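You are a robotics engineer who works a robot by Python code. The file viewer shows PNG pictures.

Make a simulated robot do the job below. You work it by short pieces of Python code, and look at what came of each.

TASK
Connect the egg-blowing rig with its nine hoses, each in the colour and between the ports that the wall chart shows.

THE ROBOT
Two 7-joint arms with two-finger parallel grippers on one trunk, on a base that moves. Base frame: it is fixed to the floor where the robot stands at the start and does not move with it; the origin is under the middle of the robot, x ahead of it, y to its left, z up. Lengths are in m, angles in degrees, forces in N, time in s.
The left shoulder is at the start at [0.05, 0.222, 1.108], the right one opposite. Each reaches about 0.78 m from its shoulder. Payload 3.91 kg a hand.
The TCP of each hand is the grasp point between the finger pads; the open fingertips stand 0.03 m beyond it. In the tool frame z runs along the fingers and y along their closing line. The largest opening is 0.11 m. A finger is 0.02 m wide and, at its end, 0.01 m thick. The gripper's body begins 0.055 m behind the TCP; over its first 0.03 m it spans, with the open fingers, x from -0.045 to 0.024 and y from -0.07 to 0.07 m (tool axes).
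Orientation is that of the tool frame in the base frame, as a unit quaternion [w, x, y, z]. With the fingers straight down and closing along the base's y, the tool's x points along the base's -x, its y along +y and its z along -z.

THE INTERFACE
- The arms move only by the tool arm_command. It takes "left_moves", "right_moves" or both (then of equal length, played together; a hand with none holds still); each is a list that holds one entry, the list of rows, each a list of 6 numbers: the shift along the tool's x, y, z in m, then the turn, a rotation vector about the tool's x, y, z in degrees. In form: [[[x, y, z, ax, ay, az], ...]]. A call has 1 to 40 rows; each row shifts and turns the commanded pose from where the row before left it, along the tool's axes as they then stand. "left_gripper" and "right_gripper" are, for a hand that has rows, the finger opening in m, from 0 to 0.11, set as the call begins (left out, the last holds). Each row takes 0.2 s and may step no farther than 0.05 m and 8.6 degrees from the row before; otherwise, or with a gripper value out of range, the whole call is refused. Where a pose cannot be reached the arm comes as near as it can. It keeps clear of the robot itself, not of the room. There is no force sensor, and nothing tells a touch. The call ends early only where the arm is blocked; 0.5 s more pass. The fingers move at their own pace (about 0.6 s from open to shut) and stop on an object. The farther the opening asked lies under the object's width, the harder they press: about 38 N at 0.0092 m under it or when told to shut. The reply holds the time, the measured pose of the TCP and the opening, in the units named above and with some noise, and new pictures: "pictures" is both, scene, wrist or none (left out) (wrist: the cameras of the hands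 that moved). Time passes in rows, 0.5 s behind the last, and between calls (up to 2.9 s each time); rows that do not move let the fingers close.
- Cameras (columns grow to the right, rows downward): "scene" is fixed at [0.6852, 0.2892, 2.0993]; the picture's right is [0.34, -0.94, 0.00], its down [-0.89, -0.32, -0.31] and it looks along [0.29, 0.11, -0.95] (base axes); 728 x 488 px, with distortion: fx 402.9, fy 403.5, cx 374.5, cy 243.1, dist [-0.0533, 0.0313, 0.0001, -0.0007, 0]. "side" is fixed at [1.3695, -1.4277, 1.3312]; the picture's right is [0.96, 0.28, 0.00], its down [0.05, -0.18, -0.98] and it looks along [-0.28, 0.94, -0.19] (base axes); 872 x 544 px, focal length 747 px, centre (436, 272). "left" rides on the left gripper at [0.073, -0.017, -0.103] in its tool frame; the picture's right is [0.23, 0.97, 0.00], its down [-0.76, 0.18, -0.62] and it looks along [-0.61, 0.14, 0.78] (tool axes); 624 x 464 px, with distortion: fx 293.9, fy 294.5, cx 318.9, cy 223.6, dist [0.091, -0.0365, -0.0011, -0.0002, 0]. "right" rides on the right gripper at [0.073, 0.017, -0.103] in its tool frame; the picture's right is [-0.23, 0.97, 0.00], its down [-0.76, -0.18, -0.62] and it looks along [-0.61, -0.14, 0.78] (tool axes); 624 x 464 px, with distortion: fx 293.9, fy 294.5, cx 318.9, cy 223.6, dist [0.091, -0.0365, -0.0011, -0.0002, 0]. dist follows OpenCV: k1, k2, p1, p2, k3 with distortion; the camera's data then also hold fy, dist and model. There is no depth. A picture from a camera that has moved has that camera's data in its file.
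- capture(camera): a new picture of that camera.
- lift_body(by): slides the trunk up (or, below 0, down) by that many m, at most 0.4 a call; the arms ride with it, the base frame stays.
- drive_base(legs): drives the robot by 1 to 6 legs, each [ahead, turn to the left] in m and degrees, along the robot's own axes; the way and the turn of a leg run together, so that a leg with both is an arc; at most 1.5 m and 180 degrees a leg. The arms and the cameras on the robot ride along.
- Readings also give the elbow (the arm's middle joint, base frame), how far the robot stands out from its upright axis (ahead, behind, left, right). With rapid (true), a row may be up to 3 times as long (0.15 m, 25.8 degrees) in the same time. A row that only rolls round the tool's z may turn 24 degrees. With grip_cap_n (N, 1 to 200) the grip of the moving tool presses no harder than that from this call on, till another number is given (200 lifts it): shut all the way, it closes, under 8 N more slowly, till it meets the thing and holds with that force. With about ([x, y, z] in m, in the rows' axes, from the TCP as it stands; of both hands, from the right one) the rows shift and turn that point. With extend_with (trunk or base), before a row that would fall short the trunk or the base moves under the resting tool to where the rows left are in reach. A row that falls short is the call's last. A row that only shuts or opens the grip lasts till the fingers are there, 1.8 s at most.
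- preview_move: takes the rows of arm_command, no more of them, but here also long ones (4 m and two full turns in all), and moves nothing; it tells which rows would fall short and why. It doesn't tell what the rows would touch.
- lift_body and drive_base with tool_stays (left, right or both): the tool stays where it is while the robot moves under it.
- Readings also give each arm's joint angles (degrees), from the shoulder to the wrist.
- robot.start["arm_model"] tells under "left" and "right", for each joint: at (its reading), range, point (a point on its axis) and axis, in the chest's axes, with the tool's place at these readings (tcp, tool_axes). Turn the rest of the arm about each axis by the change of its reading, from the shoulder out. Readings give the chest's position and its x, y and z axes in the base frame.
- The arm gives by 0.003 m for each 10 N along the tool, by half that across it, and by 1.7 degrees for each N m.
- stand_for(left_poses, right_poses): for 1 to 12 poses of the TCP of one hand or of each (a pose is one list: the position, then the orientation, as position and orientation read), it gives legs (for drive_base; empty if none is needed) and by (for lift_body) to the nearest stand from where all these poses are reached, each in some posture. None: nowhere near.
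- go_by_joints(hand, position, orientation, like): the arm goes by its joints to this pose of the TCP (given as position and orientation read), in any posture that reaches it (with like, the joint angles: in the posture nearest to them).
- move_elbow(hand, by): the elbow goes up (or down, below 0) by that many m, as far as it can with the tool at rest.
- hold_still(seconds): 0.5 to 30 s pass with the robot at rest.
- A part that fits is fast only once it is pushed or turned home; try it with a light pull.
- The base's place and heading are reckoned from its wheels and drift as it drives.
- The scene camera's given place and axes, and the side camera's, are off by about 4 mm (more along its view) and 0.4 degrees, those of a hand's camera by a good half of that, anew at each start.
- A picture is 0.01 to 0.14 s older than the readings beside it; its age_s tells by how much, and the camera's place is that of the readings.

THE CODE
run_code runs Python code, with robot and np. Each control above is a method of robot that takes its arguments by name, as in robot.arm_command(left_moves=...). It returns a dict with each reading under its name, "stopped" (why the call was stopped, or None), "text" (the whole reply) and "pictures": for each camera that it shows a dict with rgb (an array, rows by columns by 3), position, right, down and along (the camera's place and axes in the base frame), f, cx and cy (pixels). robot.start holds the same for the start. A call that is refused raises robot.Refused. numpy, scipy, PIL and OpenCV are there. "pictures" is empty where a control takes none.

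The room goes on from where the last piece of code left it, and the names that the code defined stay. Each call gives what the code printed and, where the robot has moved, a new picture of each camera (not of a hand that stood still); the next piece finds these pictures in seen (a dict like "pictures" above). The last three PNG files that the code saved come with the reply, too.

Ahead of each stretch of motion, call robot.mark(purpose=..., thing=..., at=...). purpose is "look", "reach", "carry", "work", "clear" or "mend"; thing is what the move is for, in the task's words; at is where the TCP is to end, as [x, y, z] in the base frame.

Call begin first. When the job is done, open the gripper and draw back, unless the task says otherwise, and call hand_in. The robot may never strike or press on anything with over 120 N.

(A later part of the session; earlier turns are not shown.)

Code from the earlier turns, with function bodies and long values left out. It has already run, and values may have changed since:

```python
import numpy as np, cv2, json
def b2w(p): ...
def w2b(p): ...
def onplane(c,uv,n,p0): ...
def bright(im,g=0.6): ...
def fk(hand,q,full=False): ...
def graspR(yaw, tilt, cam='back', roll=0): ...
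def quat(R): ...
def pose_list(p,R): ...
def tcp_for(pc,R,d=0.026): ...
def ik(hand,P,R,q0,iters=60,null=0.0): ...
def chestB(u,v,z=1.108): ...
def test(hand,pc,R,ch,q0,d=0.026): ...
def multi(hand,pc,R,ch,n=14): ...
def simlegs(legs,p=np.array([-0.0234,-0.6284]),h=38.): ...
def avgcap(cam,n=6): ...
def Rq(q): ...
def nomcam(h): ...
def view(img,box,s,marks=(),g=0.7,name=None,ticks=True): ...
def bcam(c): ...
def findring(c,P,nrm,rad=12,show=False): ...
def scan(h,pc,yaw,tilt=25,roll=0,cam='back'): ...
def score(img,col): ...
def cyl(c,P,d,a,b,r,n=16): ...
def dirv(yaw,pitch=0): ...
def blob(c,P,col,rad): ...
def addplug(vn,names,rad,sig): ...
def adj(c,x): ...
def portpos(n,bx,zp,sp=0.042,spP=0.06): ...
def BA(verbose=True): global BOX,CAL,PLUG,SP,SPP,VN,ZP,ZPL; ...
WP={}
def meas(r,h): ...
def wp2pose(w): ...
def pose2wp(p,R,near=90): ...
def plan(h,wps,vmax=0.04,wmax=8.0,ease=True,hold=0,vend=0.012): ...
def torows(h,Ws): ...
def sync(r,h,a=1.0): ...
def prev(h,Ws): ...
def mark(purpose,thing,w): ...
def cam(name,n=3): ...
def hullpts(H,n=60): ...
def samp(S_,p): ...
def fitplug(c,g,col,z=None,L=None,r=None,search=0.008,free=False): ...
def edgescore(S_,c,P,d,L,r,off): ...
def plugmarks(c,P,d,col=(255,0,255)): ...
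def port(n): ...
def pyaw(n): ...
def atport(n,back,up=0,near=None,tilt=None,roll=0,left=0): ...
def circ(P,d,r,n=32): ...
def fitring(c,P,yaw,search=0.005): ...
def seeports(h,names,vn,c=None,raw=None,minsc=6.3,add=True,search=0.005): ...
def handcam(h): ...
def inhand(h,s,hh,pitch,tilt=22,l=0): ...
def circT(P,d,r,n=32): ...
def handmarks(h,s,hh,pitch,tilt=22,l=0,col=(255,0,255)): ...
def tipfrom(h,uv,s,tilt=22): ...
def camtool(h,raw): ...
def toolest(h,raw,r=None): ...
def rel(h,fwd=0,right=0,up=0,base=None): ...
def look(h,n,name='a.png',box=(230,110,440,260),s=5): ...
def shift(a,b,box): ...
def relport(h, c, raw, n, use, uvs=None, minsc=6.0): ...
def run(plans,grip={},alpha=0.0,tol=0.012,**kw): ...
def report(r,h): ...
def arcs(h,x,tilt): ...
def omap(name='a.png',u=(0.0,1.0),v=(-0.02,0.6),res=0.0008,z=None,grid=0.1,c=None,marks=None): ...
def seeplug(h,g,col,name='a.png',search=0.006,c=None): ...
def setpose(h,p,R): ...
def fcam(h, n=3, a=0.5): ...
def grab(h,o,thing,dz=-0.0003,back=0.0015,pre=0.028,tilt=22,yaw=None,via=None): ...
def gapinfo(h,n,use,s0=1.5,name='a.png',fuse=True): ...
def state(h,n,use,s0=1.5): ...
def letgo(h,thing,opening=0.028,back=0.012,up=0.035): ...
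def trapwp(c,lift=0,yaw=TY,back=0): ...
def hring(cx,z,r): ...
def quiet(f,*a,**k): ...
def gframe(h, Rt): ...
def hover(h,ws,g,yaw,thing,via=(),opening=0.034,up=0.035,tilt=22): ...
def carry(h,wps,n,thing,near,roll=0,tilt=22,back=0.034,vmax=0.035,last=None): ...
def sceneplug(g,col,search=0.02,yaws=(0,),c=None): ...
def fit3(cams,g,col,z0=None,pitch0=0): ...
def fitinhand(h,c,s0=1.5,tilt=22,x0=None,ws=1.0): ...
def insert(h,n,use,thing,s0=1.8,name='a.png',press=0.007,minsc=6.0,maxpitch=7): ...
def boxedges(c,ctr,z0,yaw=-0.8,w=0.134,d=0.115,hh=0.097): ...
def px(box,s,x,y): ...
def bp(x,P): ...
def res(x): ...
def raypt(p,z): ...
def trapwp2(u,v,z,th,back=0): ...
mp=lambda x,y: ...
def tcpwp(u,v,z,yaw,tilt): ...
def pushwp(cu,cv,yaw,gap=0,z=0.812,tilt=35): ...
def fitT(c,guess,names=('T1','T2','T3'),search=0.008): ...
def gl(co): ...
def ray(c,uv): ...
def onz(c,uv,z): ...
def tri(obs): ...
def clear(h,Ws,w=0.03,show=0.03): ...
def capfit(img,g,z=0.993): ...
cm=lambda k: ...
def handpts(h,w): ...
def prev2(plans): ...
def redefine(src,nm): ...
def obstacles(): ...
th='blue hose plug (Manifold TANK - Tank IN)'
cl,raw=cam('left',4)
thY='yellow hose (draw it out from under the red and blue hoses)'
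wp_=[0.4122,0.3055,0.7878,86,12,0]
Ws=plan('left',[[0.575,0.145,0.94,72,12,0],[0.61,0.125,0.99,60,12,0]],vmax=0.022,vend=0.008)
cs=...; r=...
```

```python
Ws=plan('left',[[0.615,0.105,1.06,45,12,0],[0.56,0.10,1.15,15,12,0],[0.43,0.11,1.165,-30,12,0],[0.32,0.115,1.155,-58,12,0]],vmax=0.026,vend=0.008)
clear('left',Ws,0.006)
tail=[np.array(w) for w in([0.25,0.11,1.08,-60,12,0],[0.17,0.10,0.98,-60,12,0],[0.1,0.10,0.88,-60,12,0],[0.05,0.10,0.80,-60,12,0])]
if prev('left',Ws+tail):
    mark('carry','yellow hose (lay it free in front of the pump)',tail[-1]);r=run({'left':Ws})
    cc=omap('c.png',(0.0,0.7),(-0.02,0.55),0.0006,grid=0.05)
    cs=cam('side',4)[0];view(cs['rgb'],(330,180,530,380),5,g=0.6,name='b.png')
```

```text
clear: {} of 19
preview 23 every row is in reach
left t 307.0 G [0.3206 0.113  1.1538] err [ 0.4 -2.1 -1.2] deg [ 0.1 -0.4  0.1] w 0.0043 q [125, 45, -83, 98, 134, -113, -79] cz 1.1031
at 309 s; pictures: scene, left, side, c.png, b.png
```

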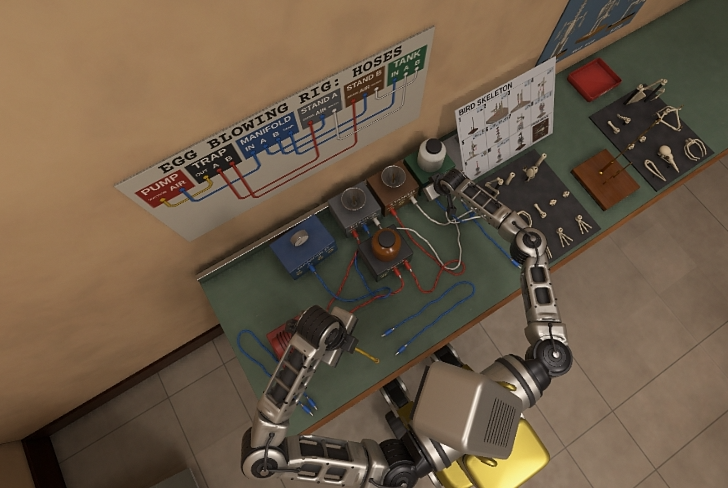

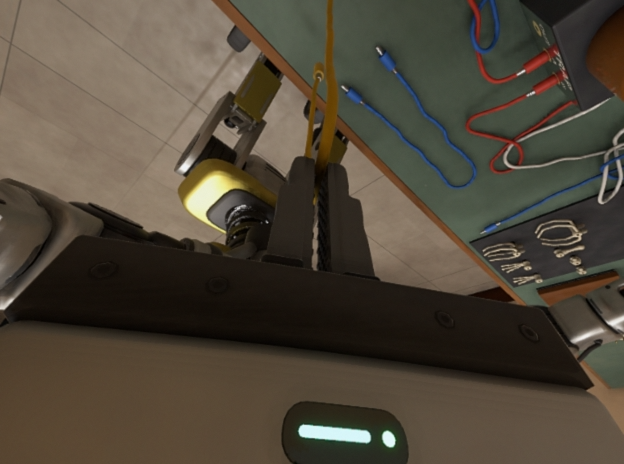

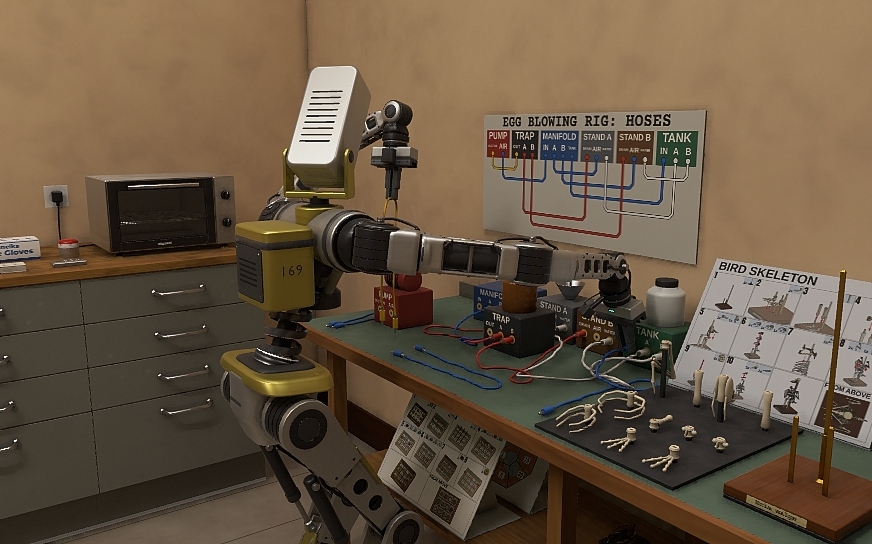

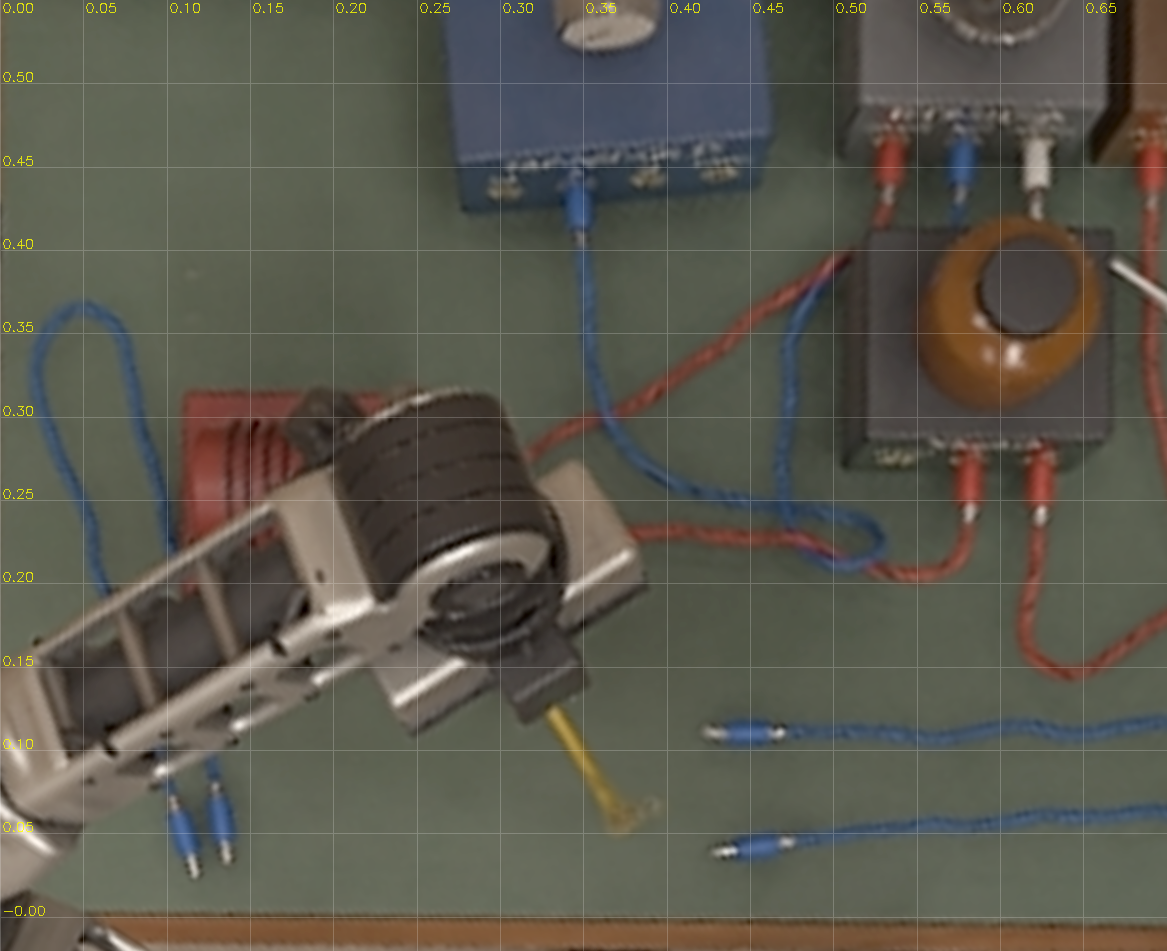

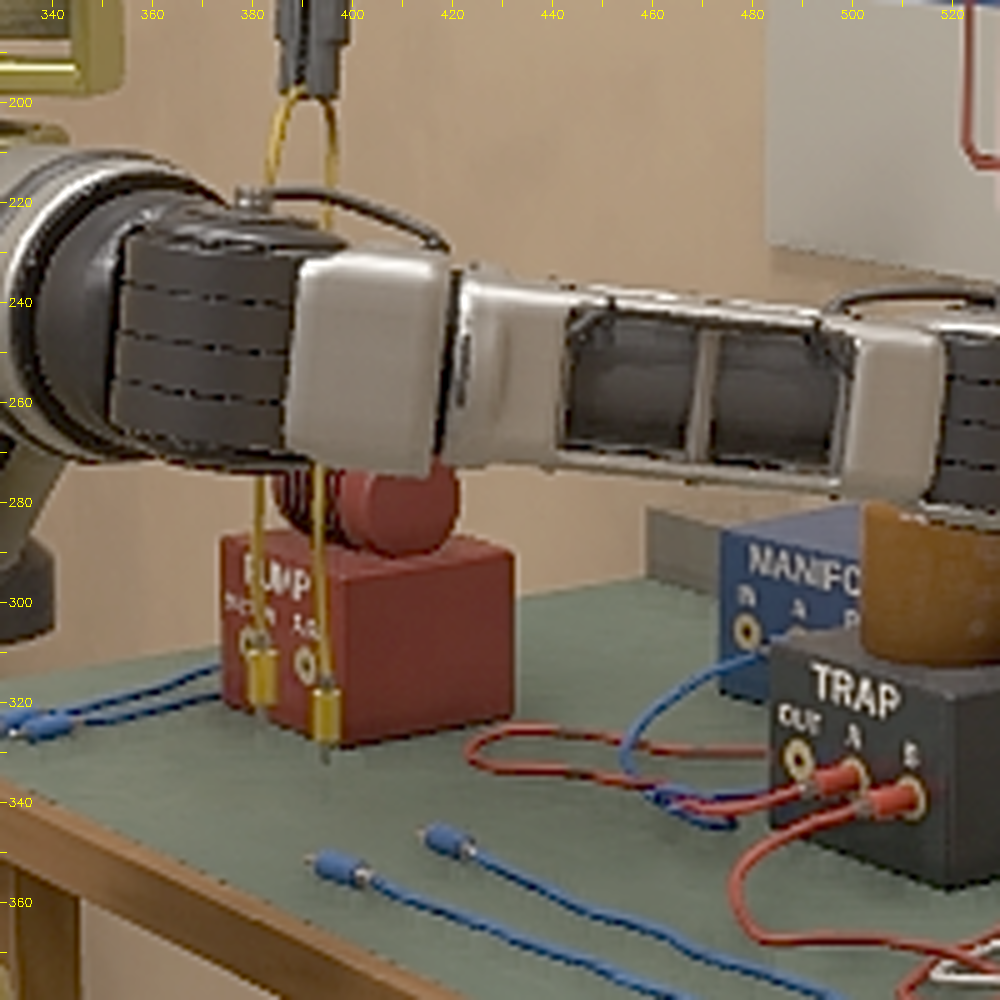

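```python
Ws=plan('left',[[0.295,0.115,1.115,-68,12,0],[0.20,0.112,1.035,-76,12,0],[0.11,0.108,0.93,-78,12,0],[0.06,0.105,0.85,-78,12,0],[0.04,0.105,0.797,-78,12,0]],vmax=0.03,vend=0.008)
clear('left',Ws,0.02,0.04)
if prev('left',Ws):
    r=run({'left':Ws})
    cc=omap('c.png',(0.0,0.7),(-0.02,0.55),0.0006,grid=0.05)
    cs=cam('side',4)[0];view(cs['rgb'],(300,270,480,380),6,g=0.6,name='b.png')
```

```text
clear: {('P', 'body'): (25, 16, [0.024, 0.07, -0.055]), ('motor', 'body'): (35, 14, [0.03, 0.07, -0.085])} of 18
preview 18 every row is in reach
left t 313.2 G [0.042  0.1044 0.795 ] err [ 2.  -0.6 -2. ] deg [-0.   0.1  0.1] w 0.0049 q [85, 86, -103, 101, 92, -83, -152] cz 1.1037
at 313 s; pictures: scene, left, side, c.png, b.png
```

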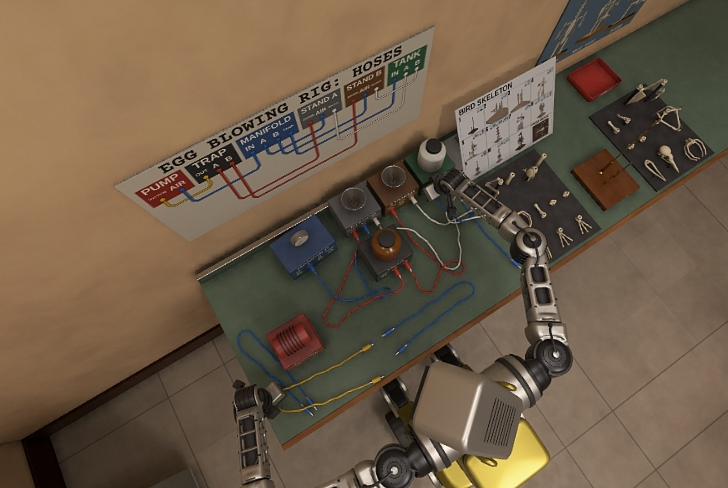

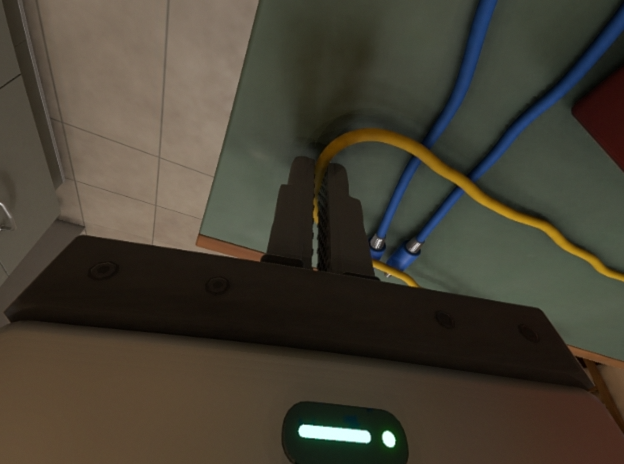

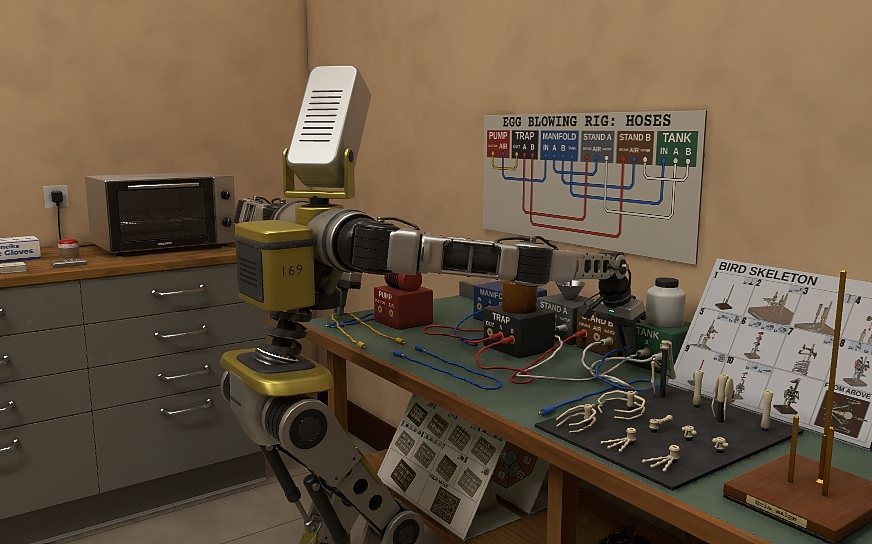

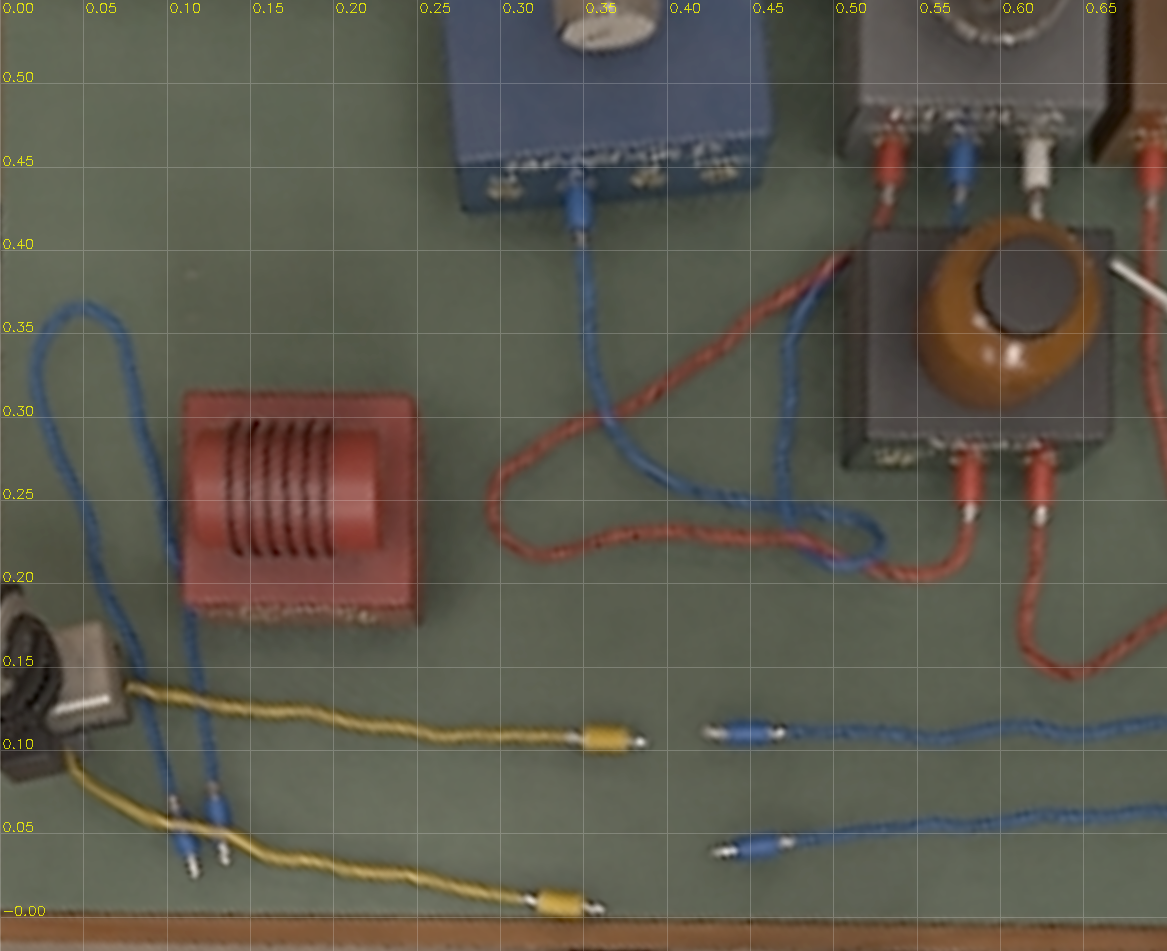

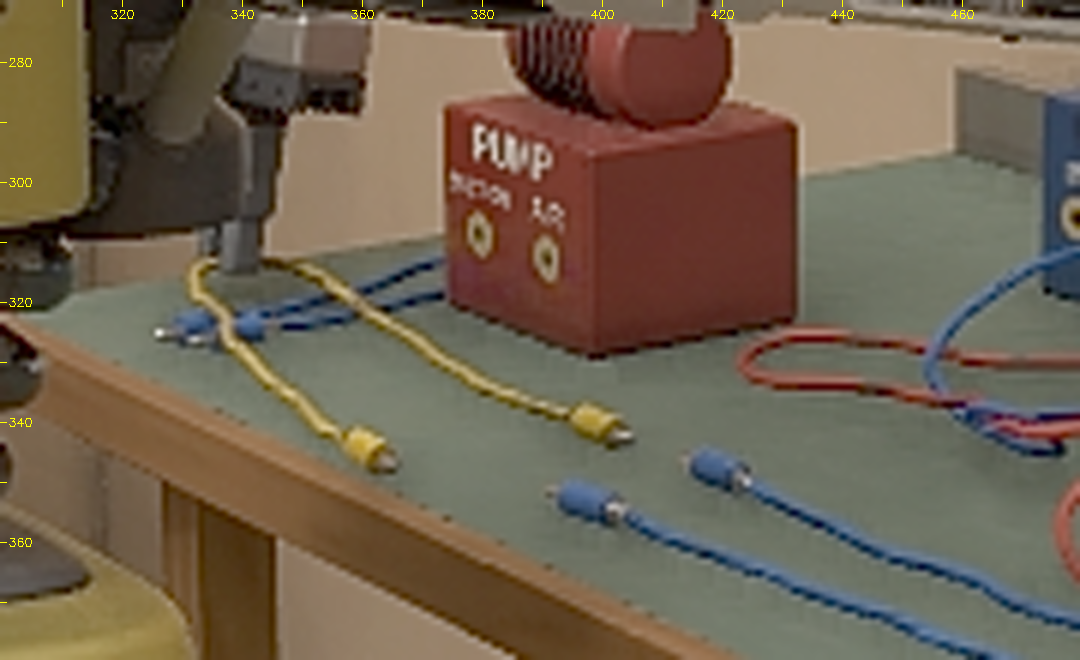

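```python
ws=letgo('right',th,opening=0.026)
c,raw=cam('right',4);view(c['rgb'],(140,110,500,260),3,g=0.5,name='b.png')
cc=cam('scene',6)[0];g1=sceneplug([0.448,0.11,-180],'b',search=0.006,c=cc);g2=sceneplug([0.45,0.04,-172],'b',search=0.006,c=cc)
th='blue hose plug (Manifold B - Stand B AIR)'
via=[[0.81,0.35,0.915,-265,22,0],[0.68,0.17,0.93,-225,22,0],[0.51,0.115,0.875,-186,22,0]]
clear('right',plan('right',ws+via+[[*g1[:2],ZPL+0.035,g1[2],22,0]])+[[*g1[:2],ZPL,g1[2],22,0]],0.03)
r=hover('right',ws,g1,g1[2],th,via=via,opening=0.03)
c,raw=fcam('right');o=seeplug('right',g1,'b',c=c)
omap('c.png',(0.55,1.1),(-0.02,0.5),0.0006,grid=0.05)
```

```text
right t 313.9 G [0.8347 0.4336 0.8223] err [ 0.7  0.2 -0.3] deg [-0.2 -0.2 -0. ] w 0.0254 q [82, 35, -91, 47, 84, -62, 14] cz 1.1037 
scene plug [   0.4485    0.1106 -179.0648] 5.4
scene plug [   0.4541    0.042  -170.7441] 5.4
clear: {('B', 'finger'): (18, 0, [-0.01, 0.025, 0.03]), ('K', 'finger'): (11, 0, [-0.01, -0.025, 0.03]), ('Kbottle', 'finger'): (26, 0, [-0.01, -0.025, 0.03]), ('Kbottle', 'body'): (22, 0, [-0.046, -0.02, -0.055])} of 20
preview 20 every row is in reach
right t 318.3 G [0.4509 0.1106 0.8242] err [ 0.3 -0.   0.4] deg [-0.  -0.1  0. ] w 0.0294 q [81, 24, -97, 116, 78, -62, 1] cz 1.1037 
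plug [   0.4488    0.1107 -179.8359] moved [0.3 0.1] score 6.1
at 318 s; pictures: scene, right, side, b.png, a.png, c.png
```

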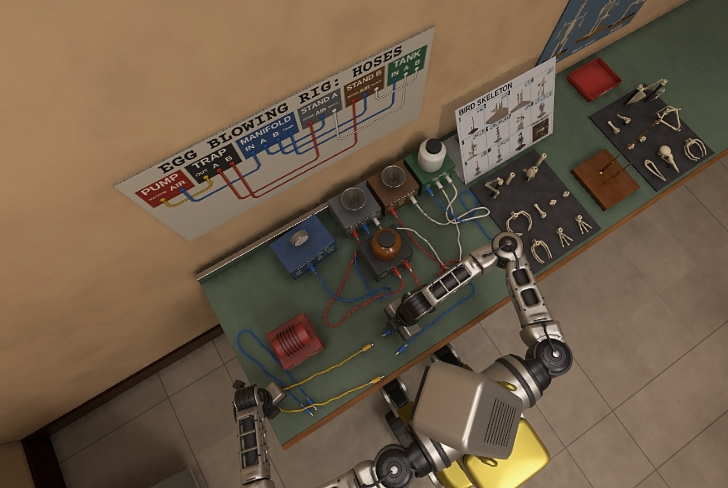

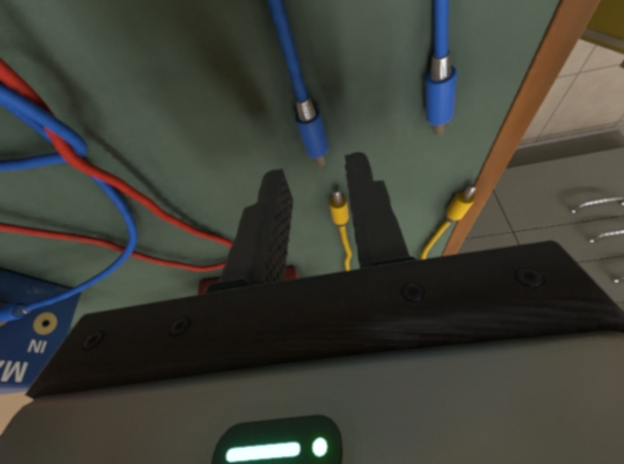

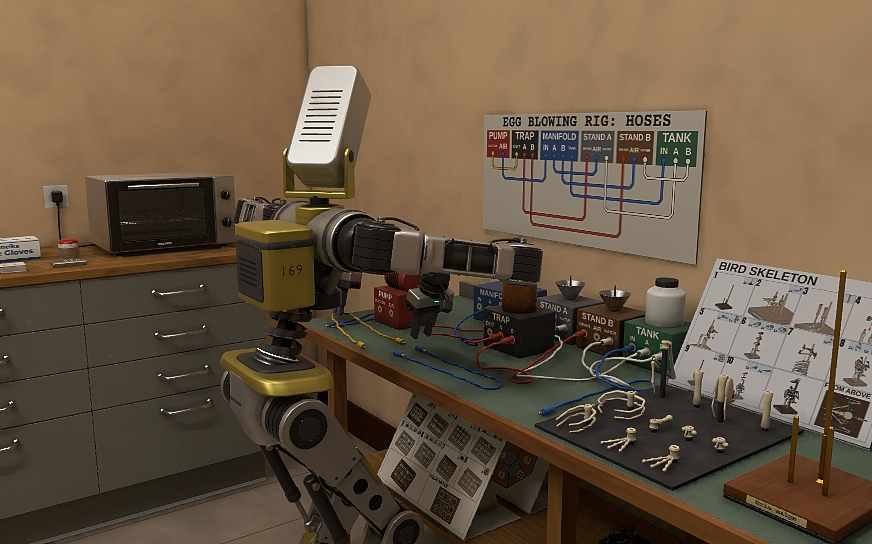

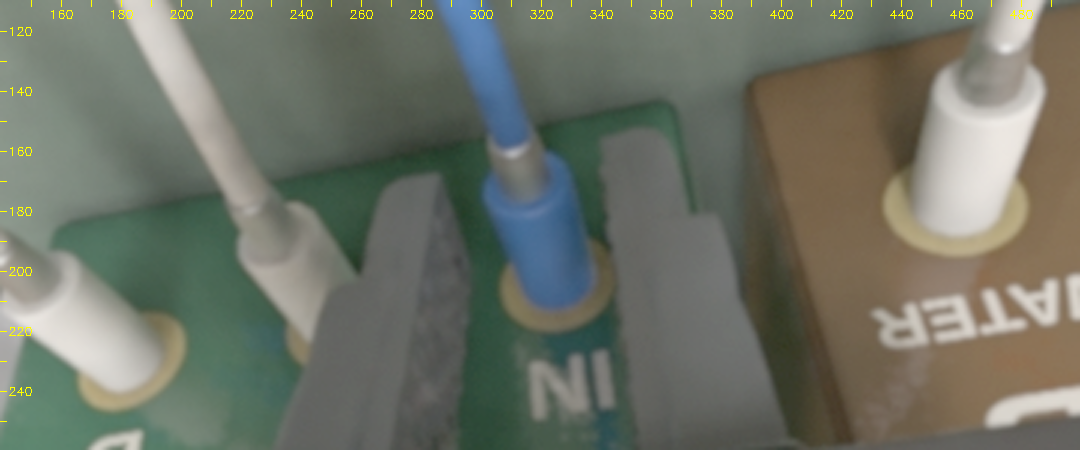

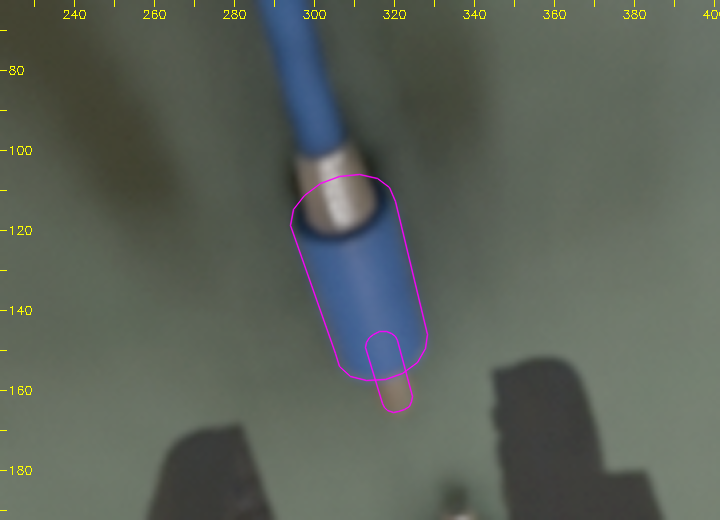

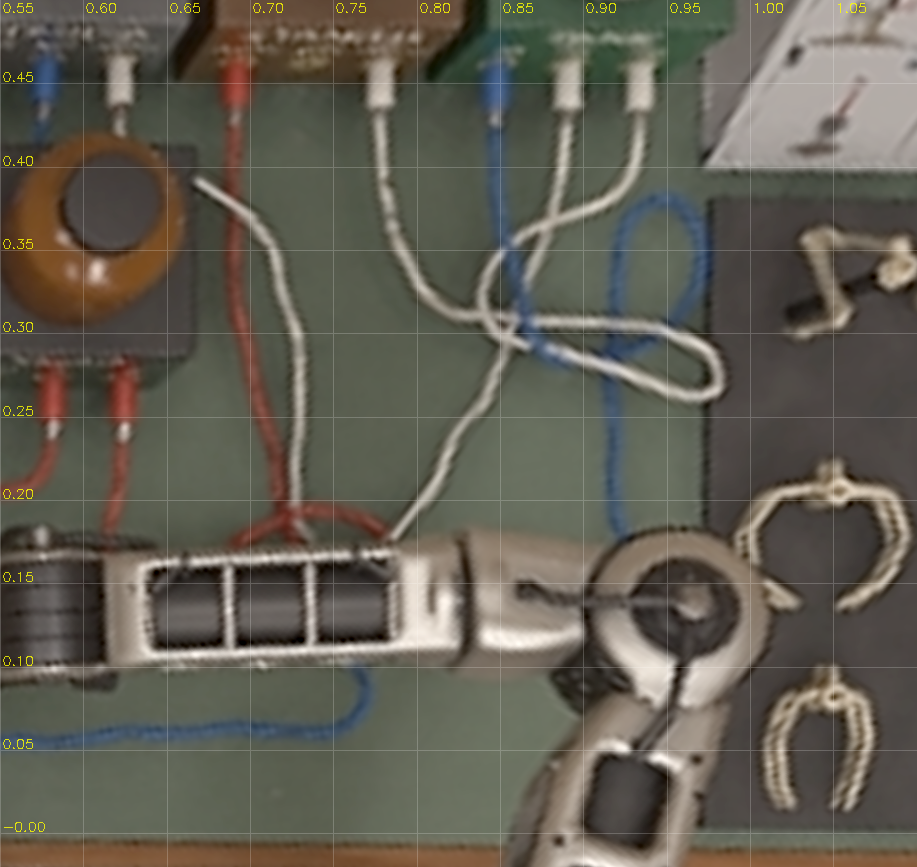

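```python
wps=[[0.46,0.113,0.84,-182,22,0],[0.62,0.15,0.965,-220,22,0],[0.722,0.29,0.925,-263,22,0]]
r=grab('right',o,th,pre=0.026)
m=clear('right',plan('right',wps+[atport('B2',0.059,0.02,-270),atport('B2',0.034,0.0015,-270)]),0.012);assert m>0.01
r=carry('right',wps,'B2',th,-270)
c,raw=cam('right',3);o=relport('right',c,raw,'B2',['B1','B2','B3','K1'],minsc=5.5);x,mk=fitinhand('right',c,1.8)
view(c['rgb'],(285,135,350,240),5,mk,g=0.5,name='a.png')
```

```text
right t 319.3 G [0.4495 0.1116 0.7895] err [-0.7  0.9  1. ] deg [0.2 0.1 0.2] w 0.0253 q [77, 23, -99, 113, 72, -60, 1] cz 1.1037 
right t 319.9 G [0.4494 0.1117 0.7895] err [-0.9  0.9  1. ] deg [ 0.1 -0.  -0.1] w 0.0124 q [77, 23, -99, 113, 72, -60, 1] cz 1.1037 
clear: {('T', 'body'): (16, 19, [0.024, 0.07, -0.055]), ('B', 'finger'): (23, 19, [-0.01, -0.016, 0.03])} of 20
preview 23 every row is in reach
right t 324.7 G [0.7243 0.4197 0.8235] err [-0.3  2.   0.6] deg [-0.1  0.4 -0.1] w 0.0124 q [81, 32, -91, 64, 73, -63, 36] cz 1.1052 
used ['B1', 'B2', 'B3', 'K1'] pose fix [ 0.49 -1.4  -1.54 -0.08  0.13] sd [0.18 0.51 0.32] port in grip frame fwd,right,up [34.1 -0.2 -0.8]
in hand s,h,pitch,l [ 2.02 -0.27  1.21  0.06] score 2.15
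at 325 s; pictures: scene, right, side, a.png
```

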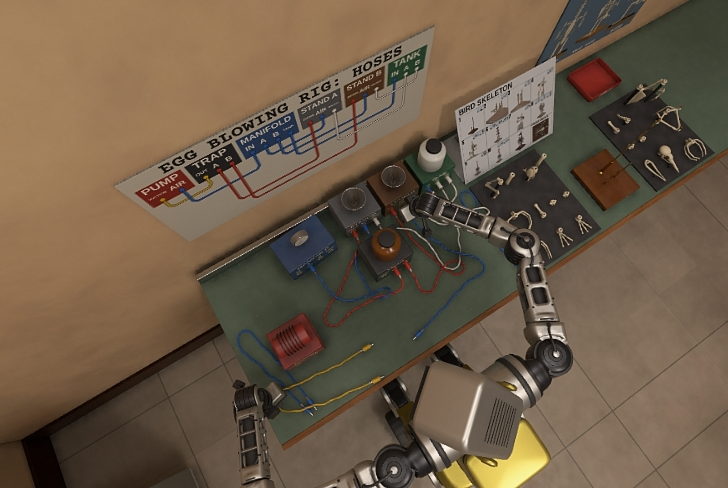

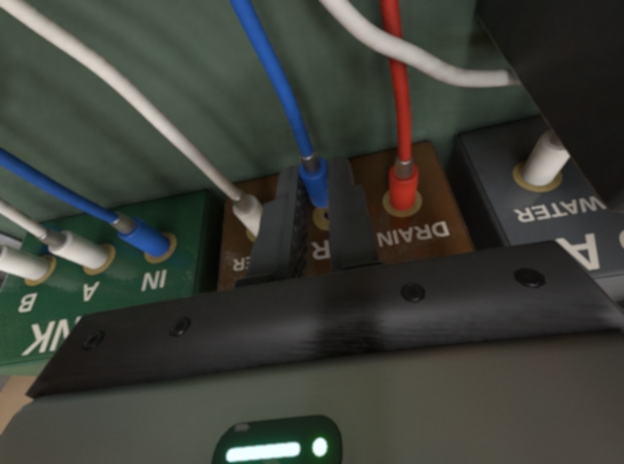

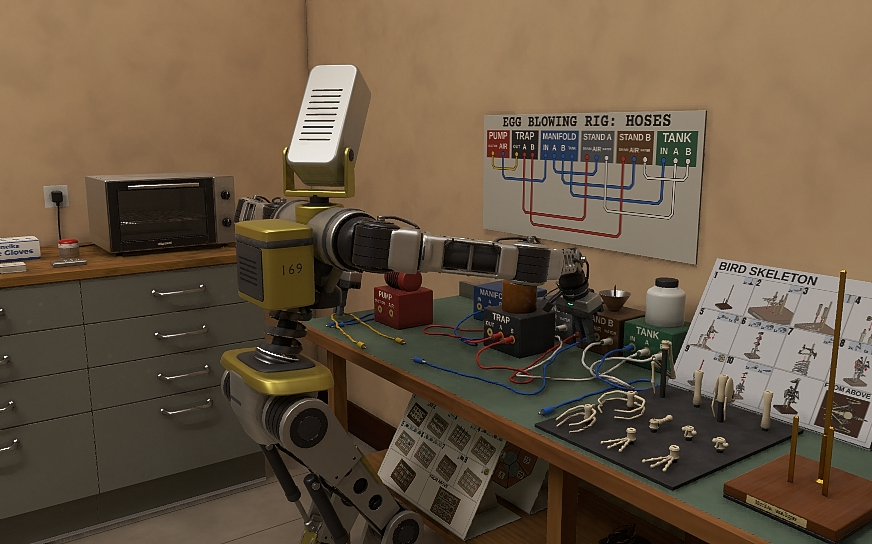

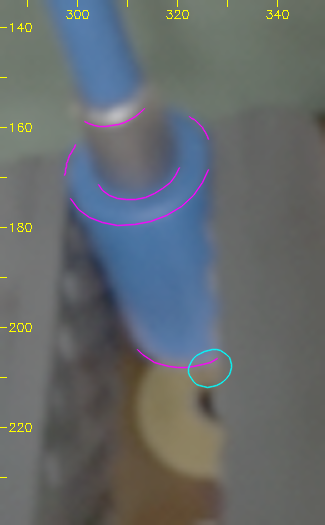

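```python
ok=insert('right','B2',['A3','B1','B2','B3','K1'],th,minsc=5.5)
c,raw=cam('right',4);view(c['rgb'],(370,70,624,230),5,g=0.5,name='b.png')
cc=omap('c.png',(0.25,1.05),(-0.02,0.5),0.0007,grid=0.05)
```

```text
hand [ 2.  -0.3  1.2  0.1] port [34.1 -0.2 -0.8] gap 5.6 right -0.4 up 0.9
hand [ 2.  -0.4 -0.2  0. ] port [30.4  1.3 -2.5] gap 1.9 right 1.1 up -0.7
   port [22.5  1.8 -2.9] shoulder gap 8.5 give 0.7
   port [17.1  0.7 -2.2] shoulder gap 3.1 give 6.6
   port [16.7  0.7 -1.6] shoulder gap 2.7 give 9.4
   port [16.9  0.9 -1.3] shoulder gap 2.9 give -0.6
SEATED
at 329 s; pictures: scene, right, side, a.png, b.png, c.png
```

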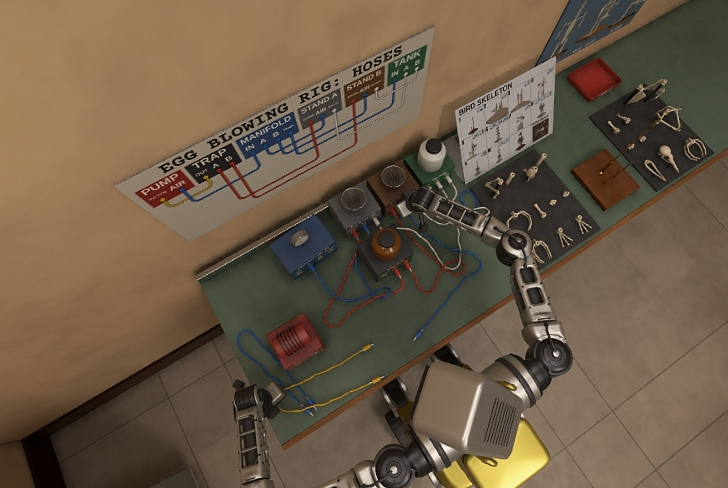

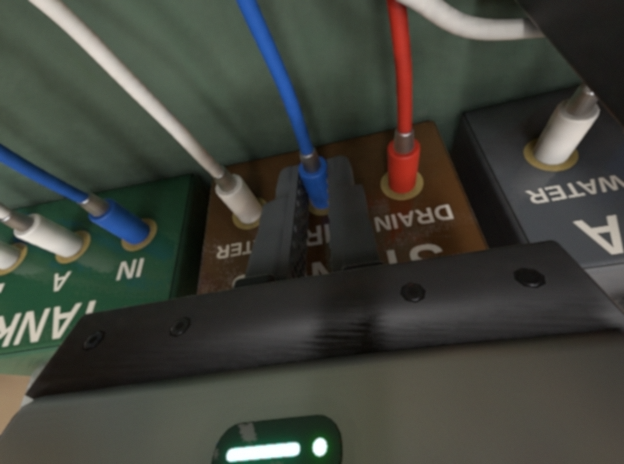

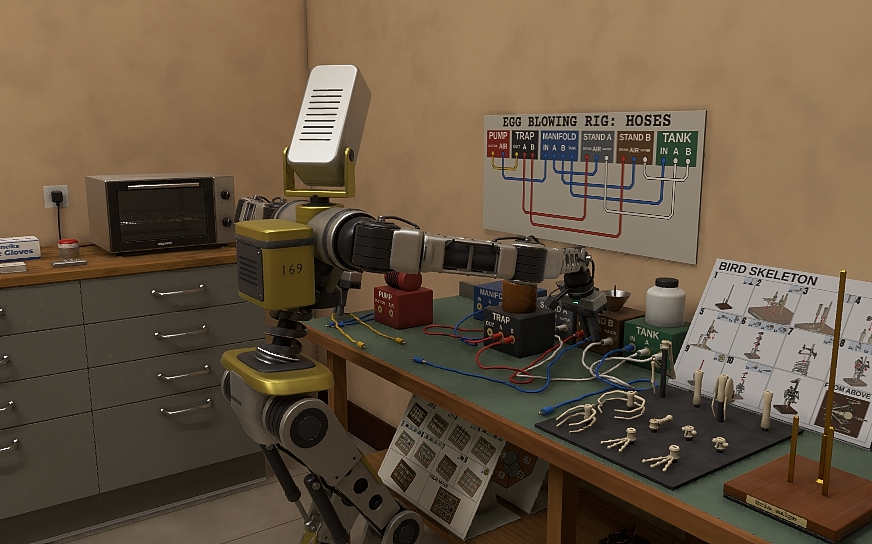

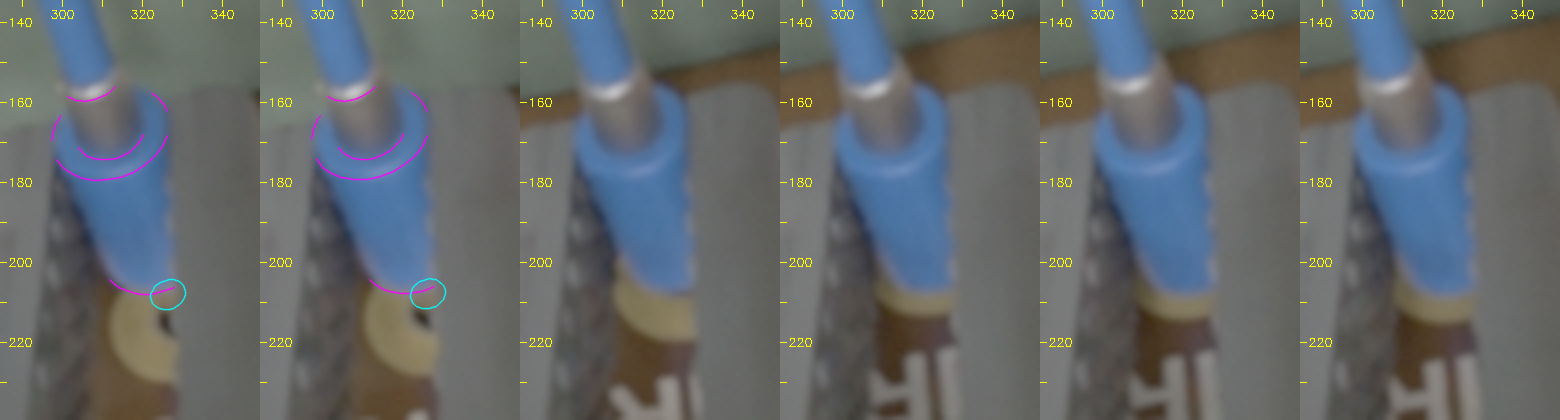

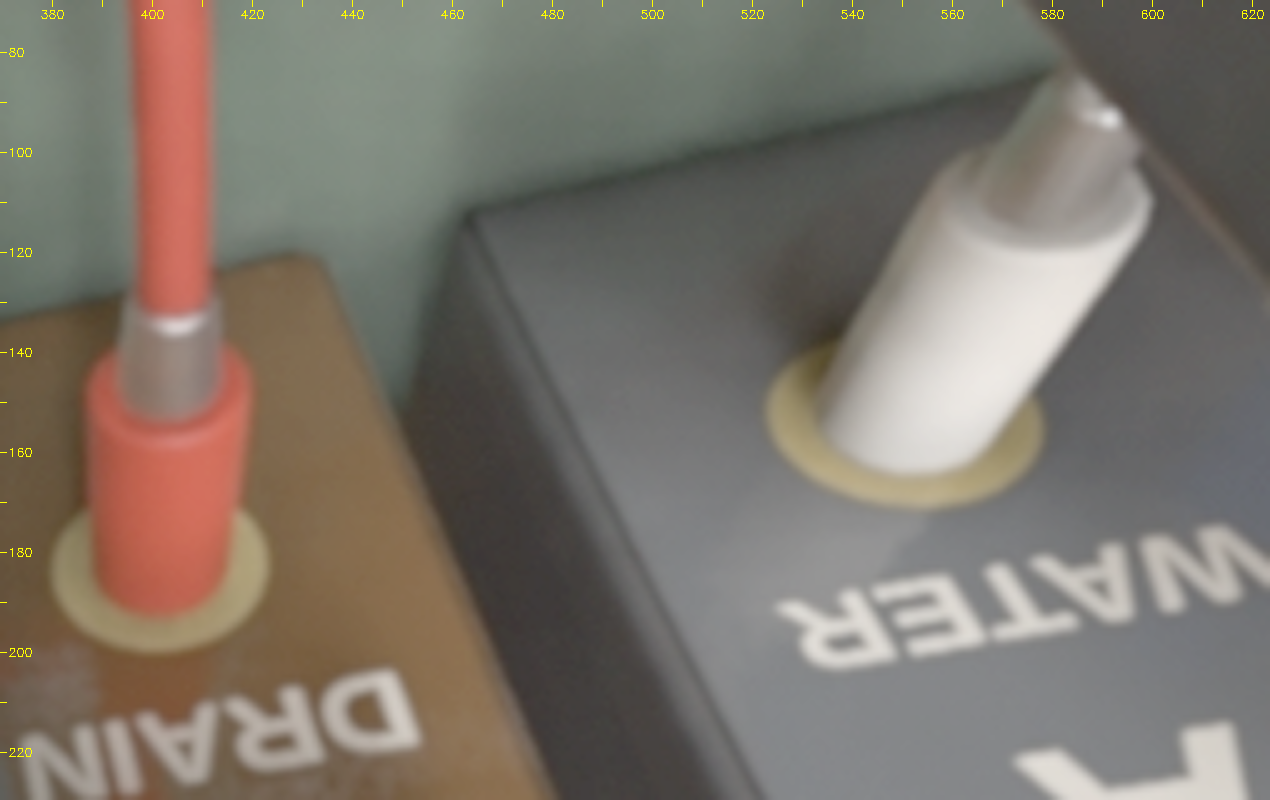

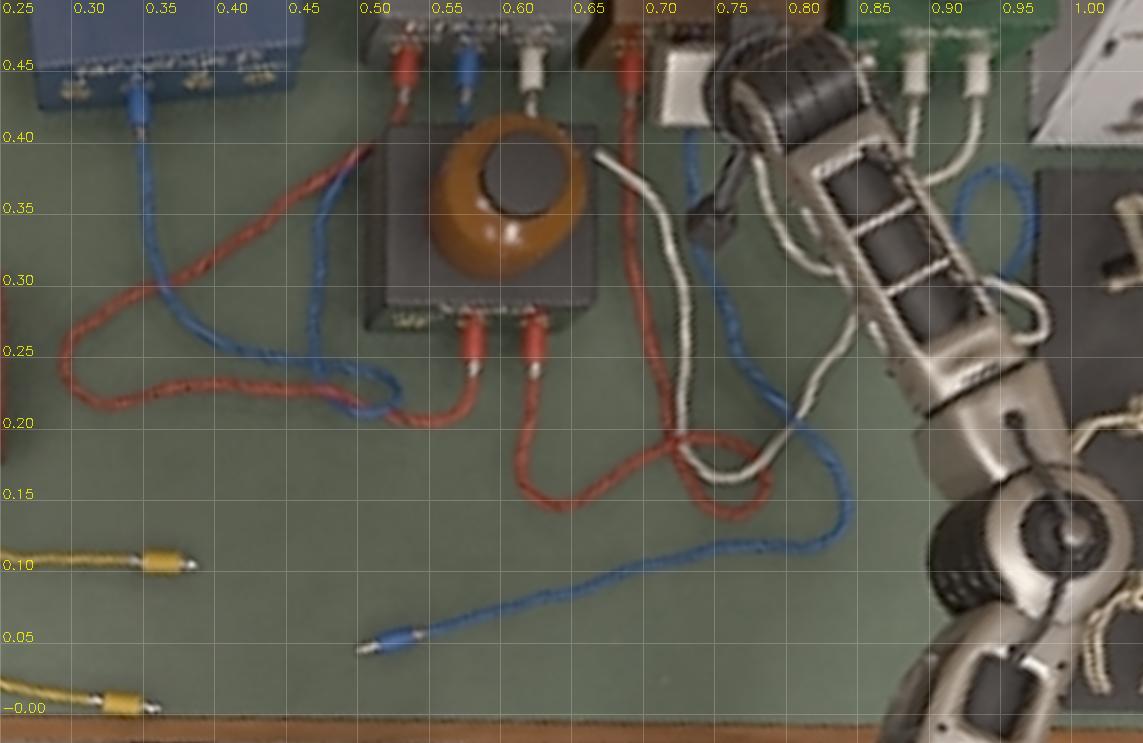

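```python
ws=letgo('right',th,opening=0.026)
c,raw=cam('right',4);view(c['rgb'],(200,110,450,250),4,g=0.5,name='b.png')
g2=sceneplug([0.525,0.051,-166],'b',search=0.01)
via=[[0.73,0.35,0.92,-266,22,0],[0.69,0.19,0.93,-225,22,0],[0.565,0.07,0.87,-174,22,0]]
m=clear('right',plan('right',ws+via+[[*g2[:2],ZPL+0.035,g2[2],22,0]])+[[*g2[:2],ZPL,g2[2],22,0]],0.03)
assert m>0.007
r=hover('right',ws,g2,g2[2],th,via=via,opening=0.03)
c,raw=fcam('right');o=seeplug('right',g2,'b',c=c)
for ro in(6,12,18):
    wps=[[0.54,0.055,0.86,-170,22,0],[0.64,0.08,1.03,-190,20,0],[0.65,0.10,1.13,-205,20,0],[0.52,0.10,1.06,-225,22,0],[0.42,0.13,0.93,-245,22,0.4*ro],[0.39,0.28,0.885,-262,22,ro]]
    Ws=plan('right',wps+[atport('M3',0.059,0.02,-270,22,ro),atport('M3',0.034,0.0015,-270,22,ro)],vmax=0.04)+[np.array(atport('M3',0.003,0.002,-270,19,ro))]
    print(ro);clear('right',Ws[:-1]+[atport('M3',0.012,0,-270,22,ro)],0.012);prev('right',Ws)
```

```text
right t 329.5 G [0.7249 0.4345 0.8219] err [-0.1 -0.1 -1.7] deg [0.  0.3 0.2] w 0.0261 q [81, 28, -89, 55, 76, -64, 30] cz 1.1063 
scene plug [   0.5273    0.0522 -164.0577] 5.3
clear: {('T', 'body'): (29, 0, [0.024, 0.07, -0.055]), ('B', 'finger'): (11, 0, [-0.01, 0.025, 0.03]), ('Bfunnel', 'finger'): (29, 0, [-0.01, 0.015, 0.03]), ('Bfunnel', 'body'): (24, 0, [-0.046, 0.0, -0.055])} of 21
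preview 21 every row is in reach
right t 334.0 G [0.5303 0.0524 0.8217] err [ 1.1 -0.5 -2.1] deg [ 0.2 -0.1 -0.1] w 0.0301 q [79, 40, -98, 131, 80, -64, -17] cz 1.1025 
plug [   0.5251    0.0523 -165.9279] moved [-2.1  0. ] score 6.4
6
clear: {('M', 'finger'): (1, 27, [-0.01, 0.016, 0.03]), ('M', 'body'): (28, 27, [-0.028, -0.053, -0.055]), ('gauge', 'body'): (30, 27, [-0.046, 0.02, -0.055])} of 28
preview 28 right hand would fall short: row 28 (row 28: joint 2 at its end (1 is at the shoulder); short by 0.027 m and 2.0 degrees; no clear posture reaches the last pose from here; it does with the base 0.1 m ahead and 0.0 to the left; with extend_with the robot looks for a place from which the rows are in reach)
12
clear: {('T', 'body'): (30, 26, [0.024, -0.07, -0.07]), ('M', 'finger'): (1, 27, [-0.01, 0.006, 0.03]), ('M', 'body'): (23, 27, [-0.028, -0.053, -0.055])} of 28
preview 28 right hand would fall short: row 28 (row 28: joint 2 at its end (1 is at the shoulder); short by 0.019 m and 2.0 degrees; no clear posture reaches the last pose from here; it does with the base 0.1 m ahead and 0.0 to the left; with extend_with the robot looks for a place from which the rows are in reach)
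18
clear: {('T', 'body'): (20, 26, [0.03, -0.07, -0.085]), ('Tbottle', 'body'): (27, 23, [-0.03, -0.07, -0.115]), ('M', 'finger'): (1, 27, [-0.01, 0.016, 0.03]), ('M', 'body'): (21, 27, [-0.028, -0.053, -0.055])} of 28
preview 28 right hand would fall short: row 28 (row 28: joint 2 at its end (1 is at the shoulder); short by 0.013 m and 1.0 degrees; no clear posture reaches the last pose from here; it does with the base 0.1 m ahead and 0.0 to the left; it does with the tool turned by [24.0, -16.0, -9.0] degrees about the base axes; with extend_with the robot looks for a place from which the rows are in reach)
at 334 s; pictures: scene, right, side, b.png, a.png
```

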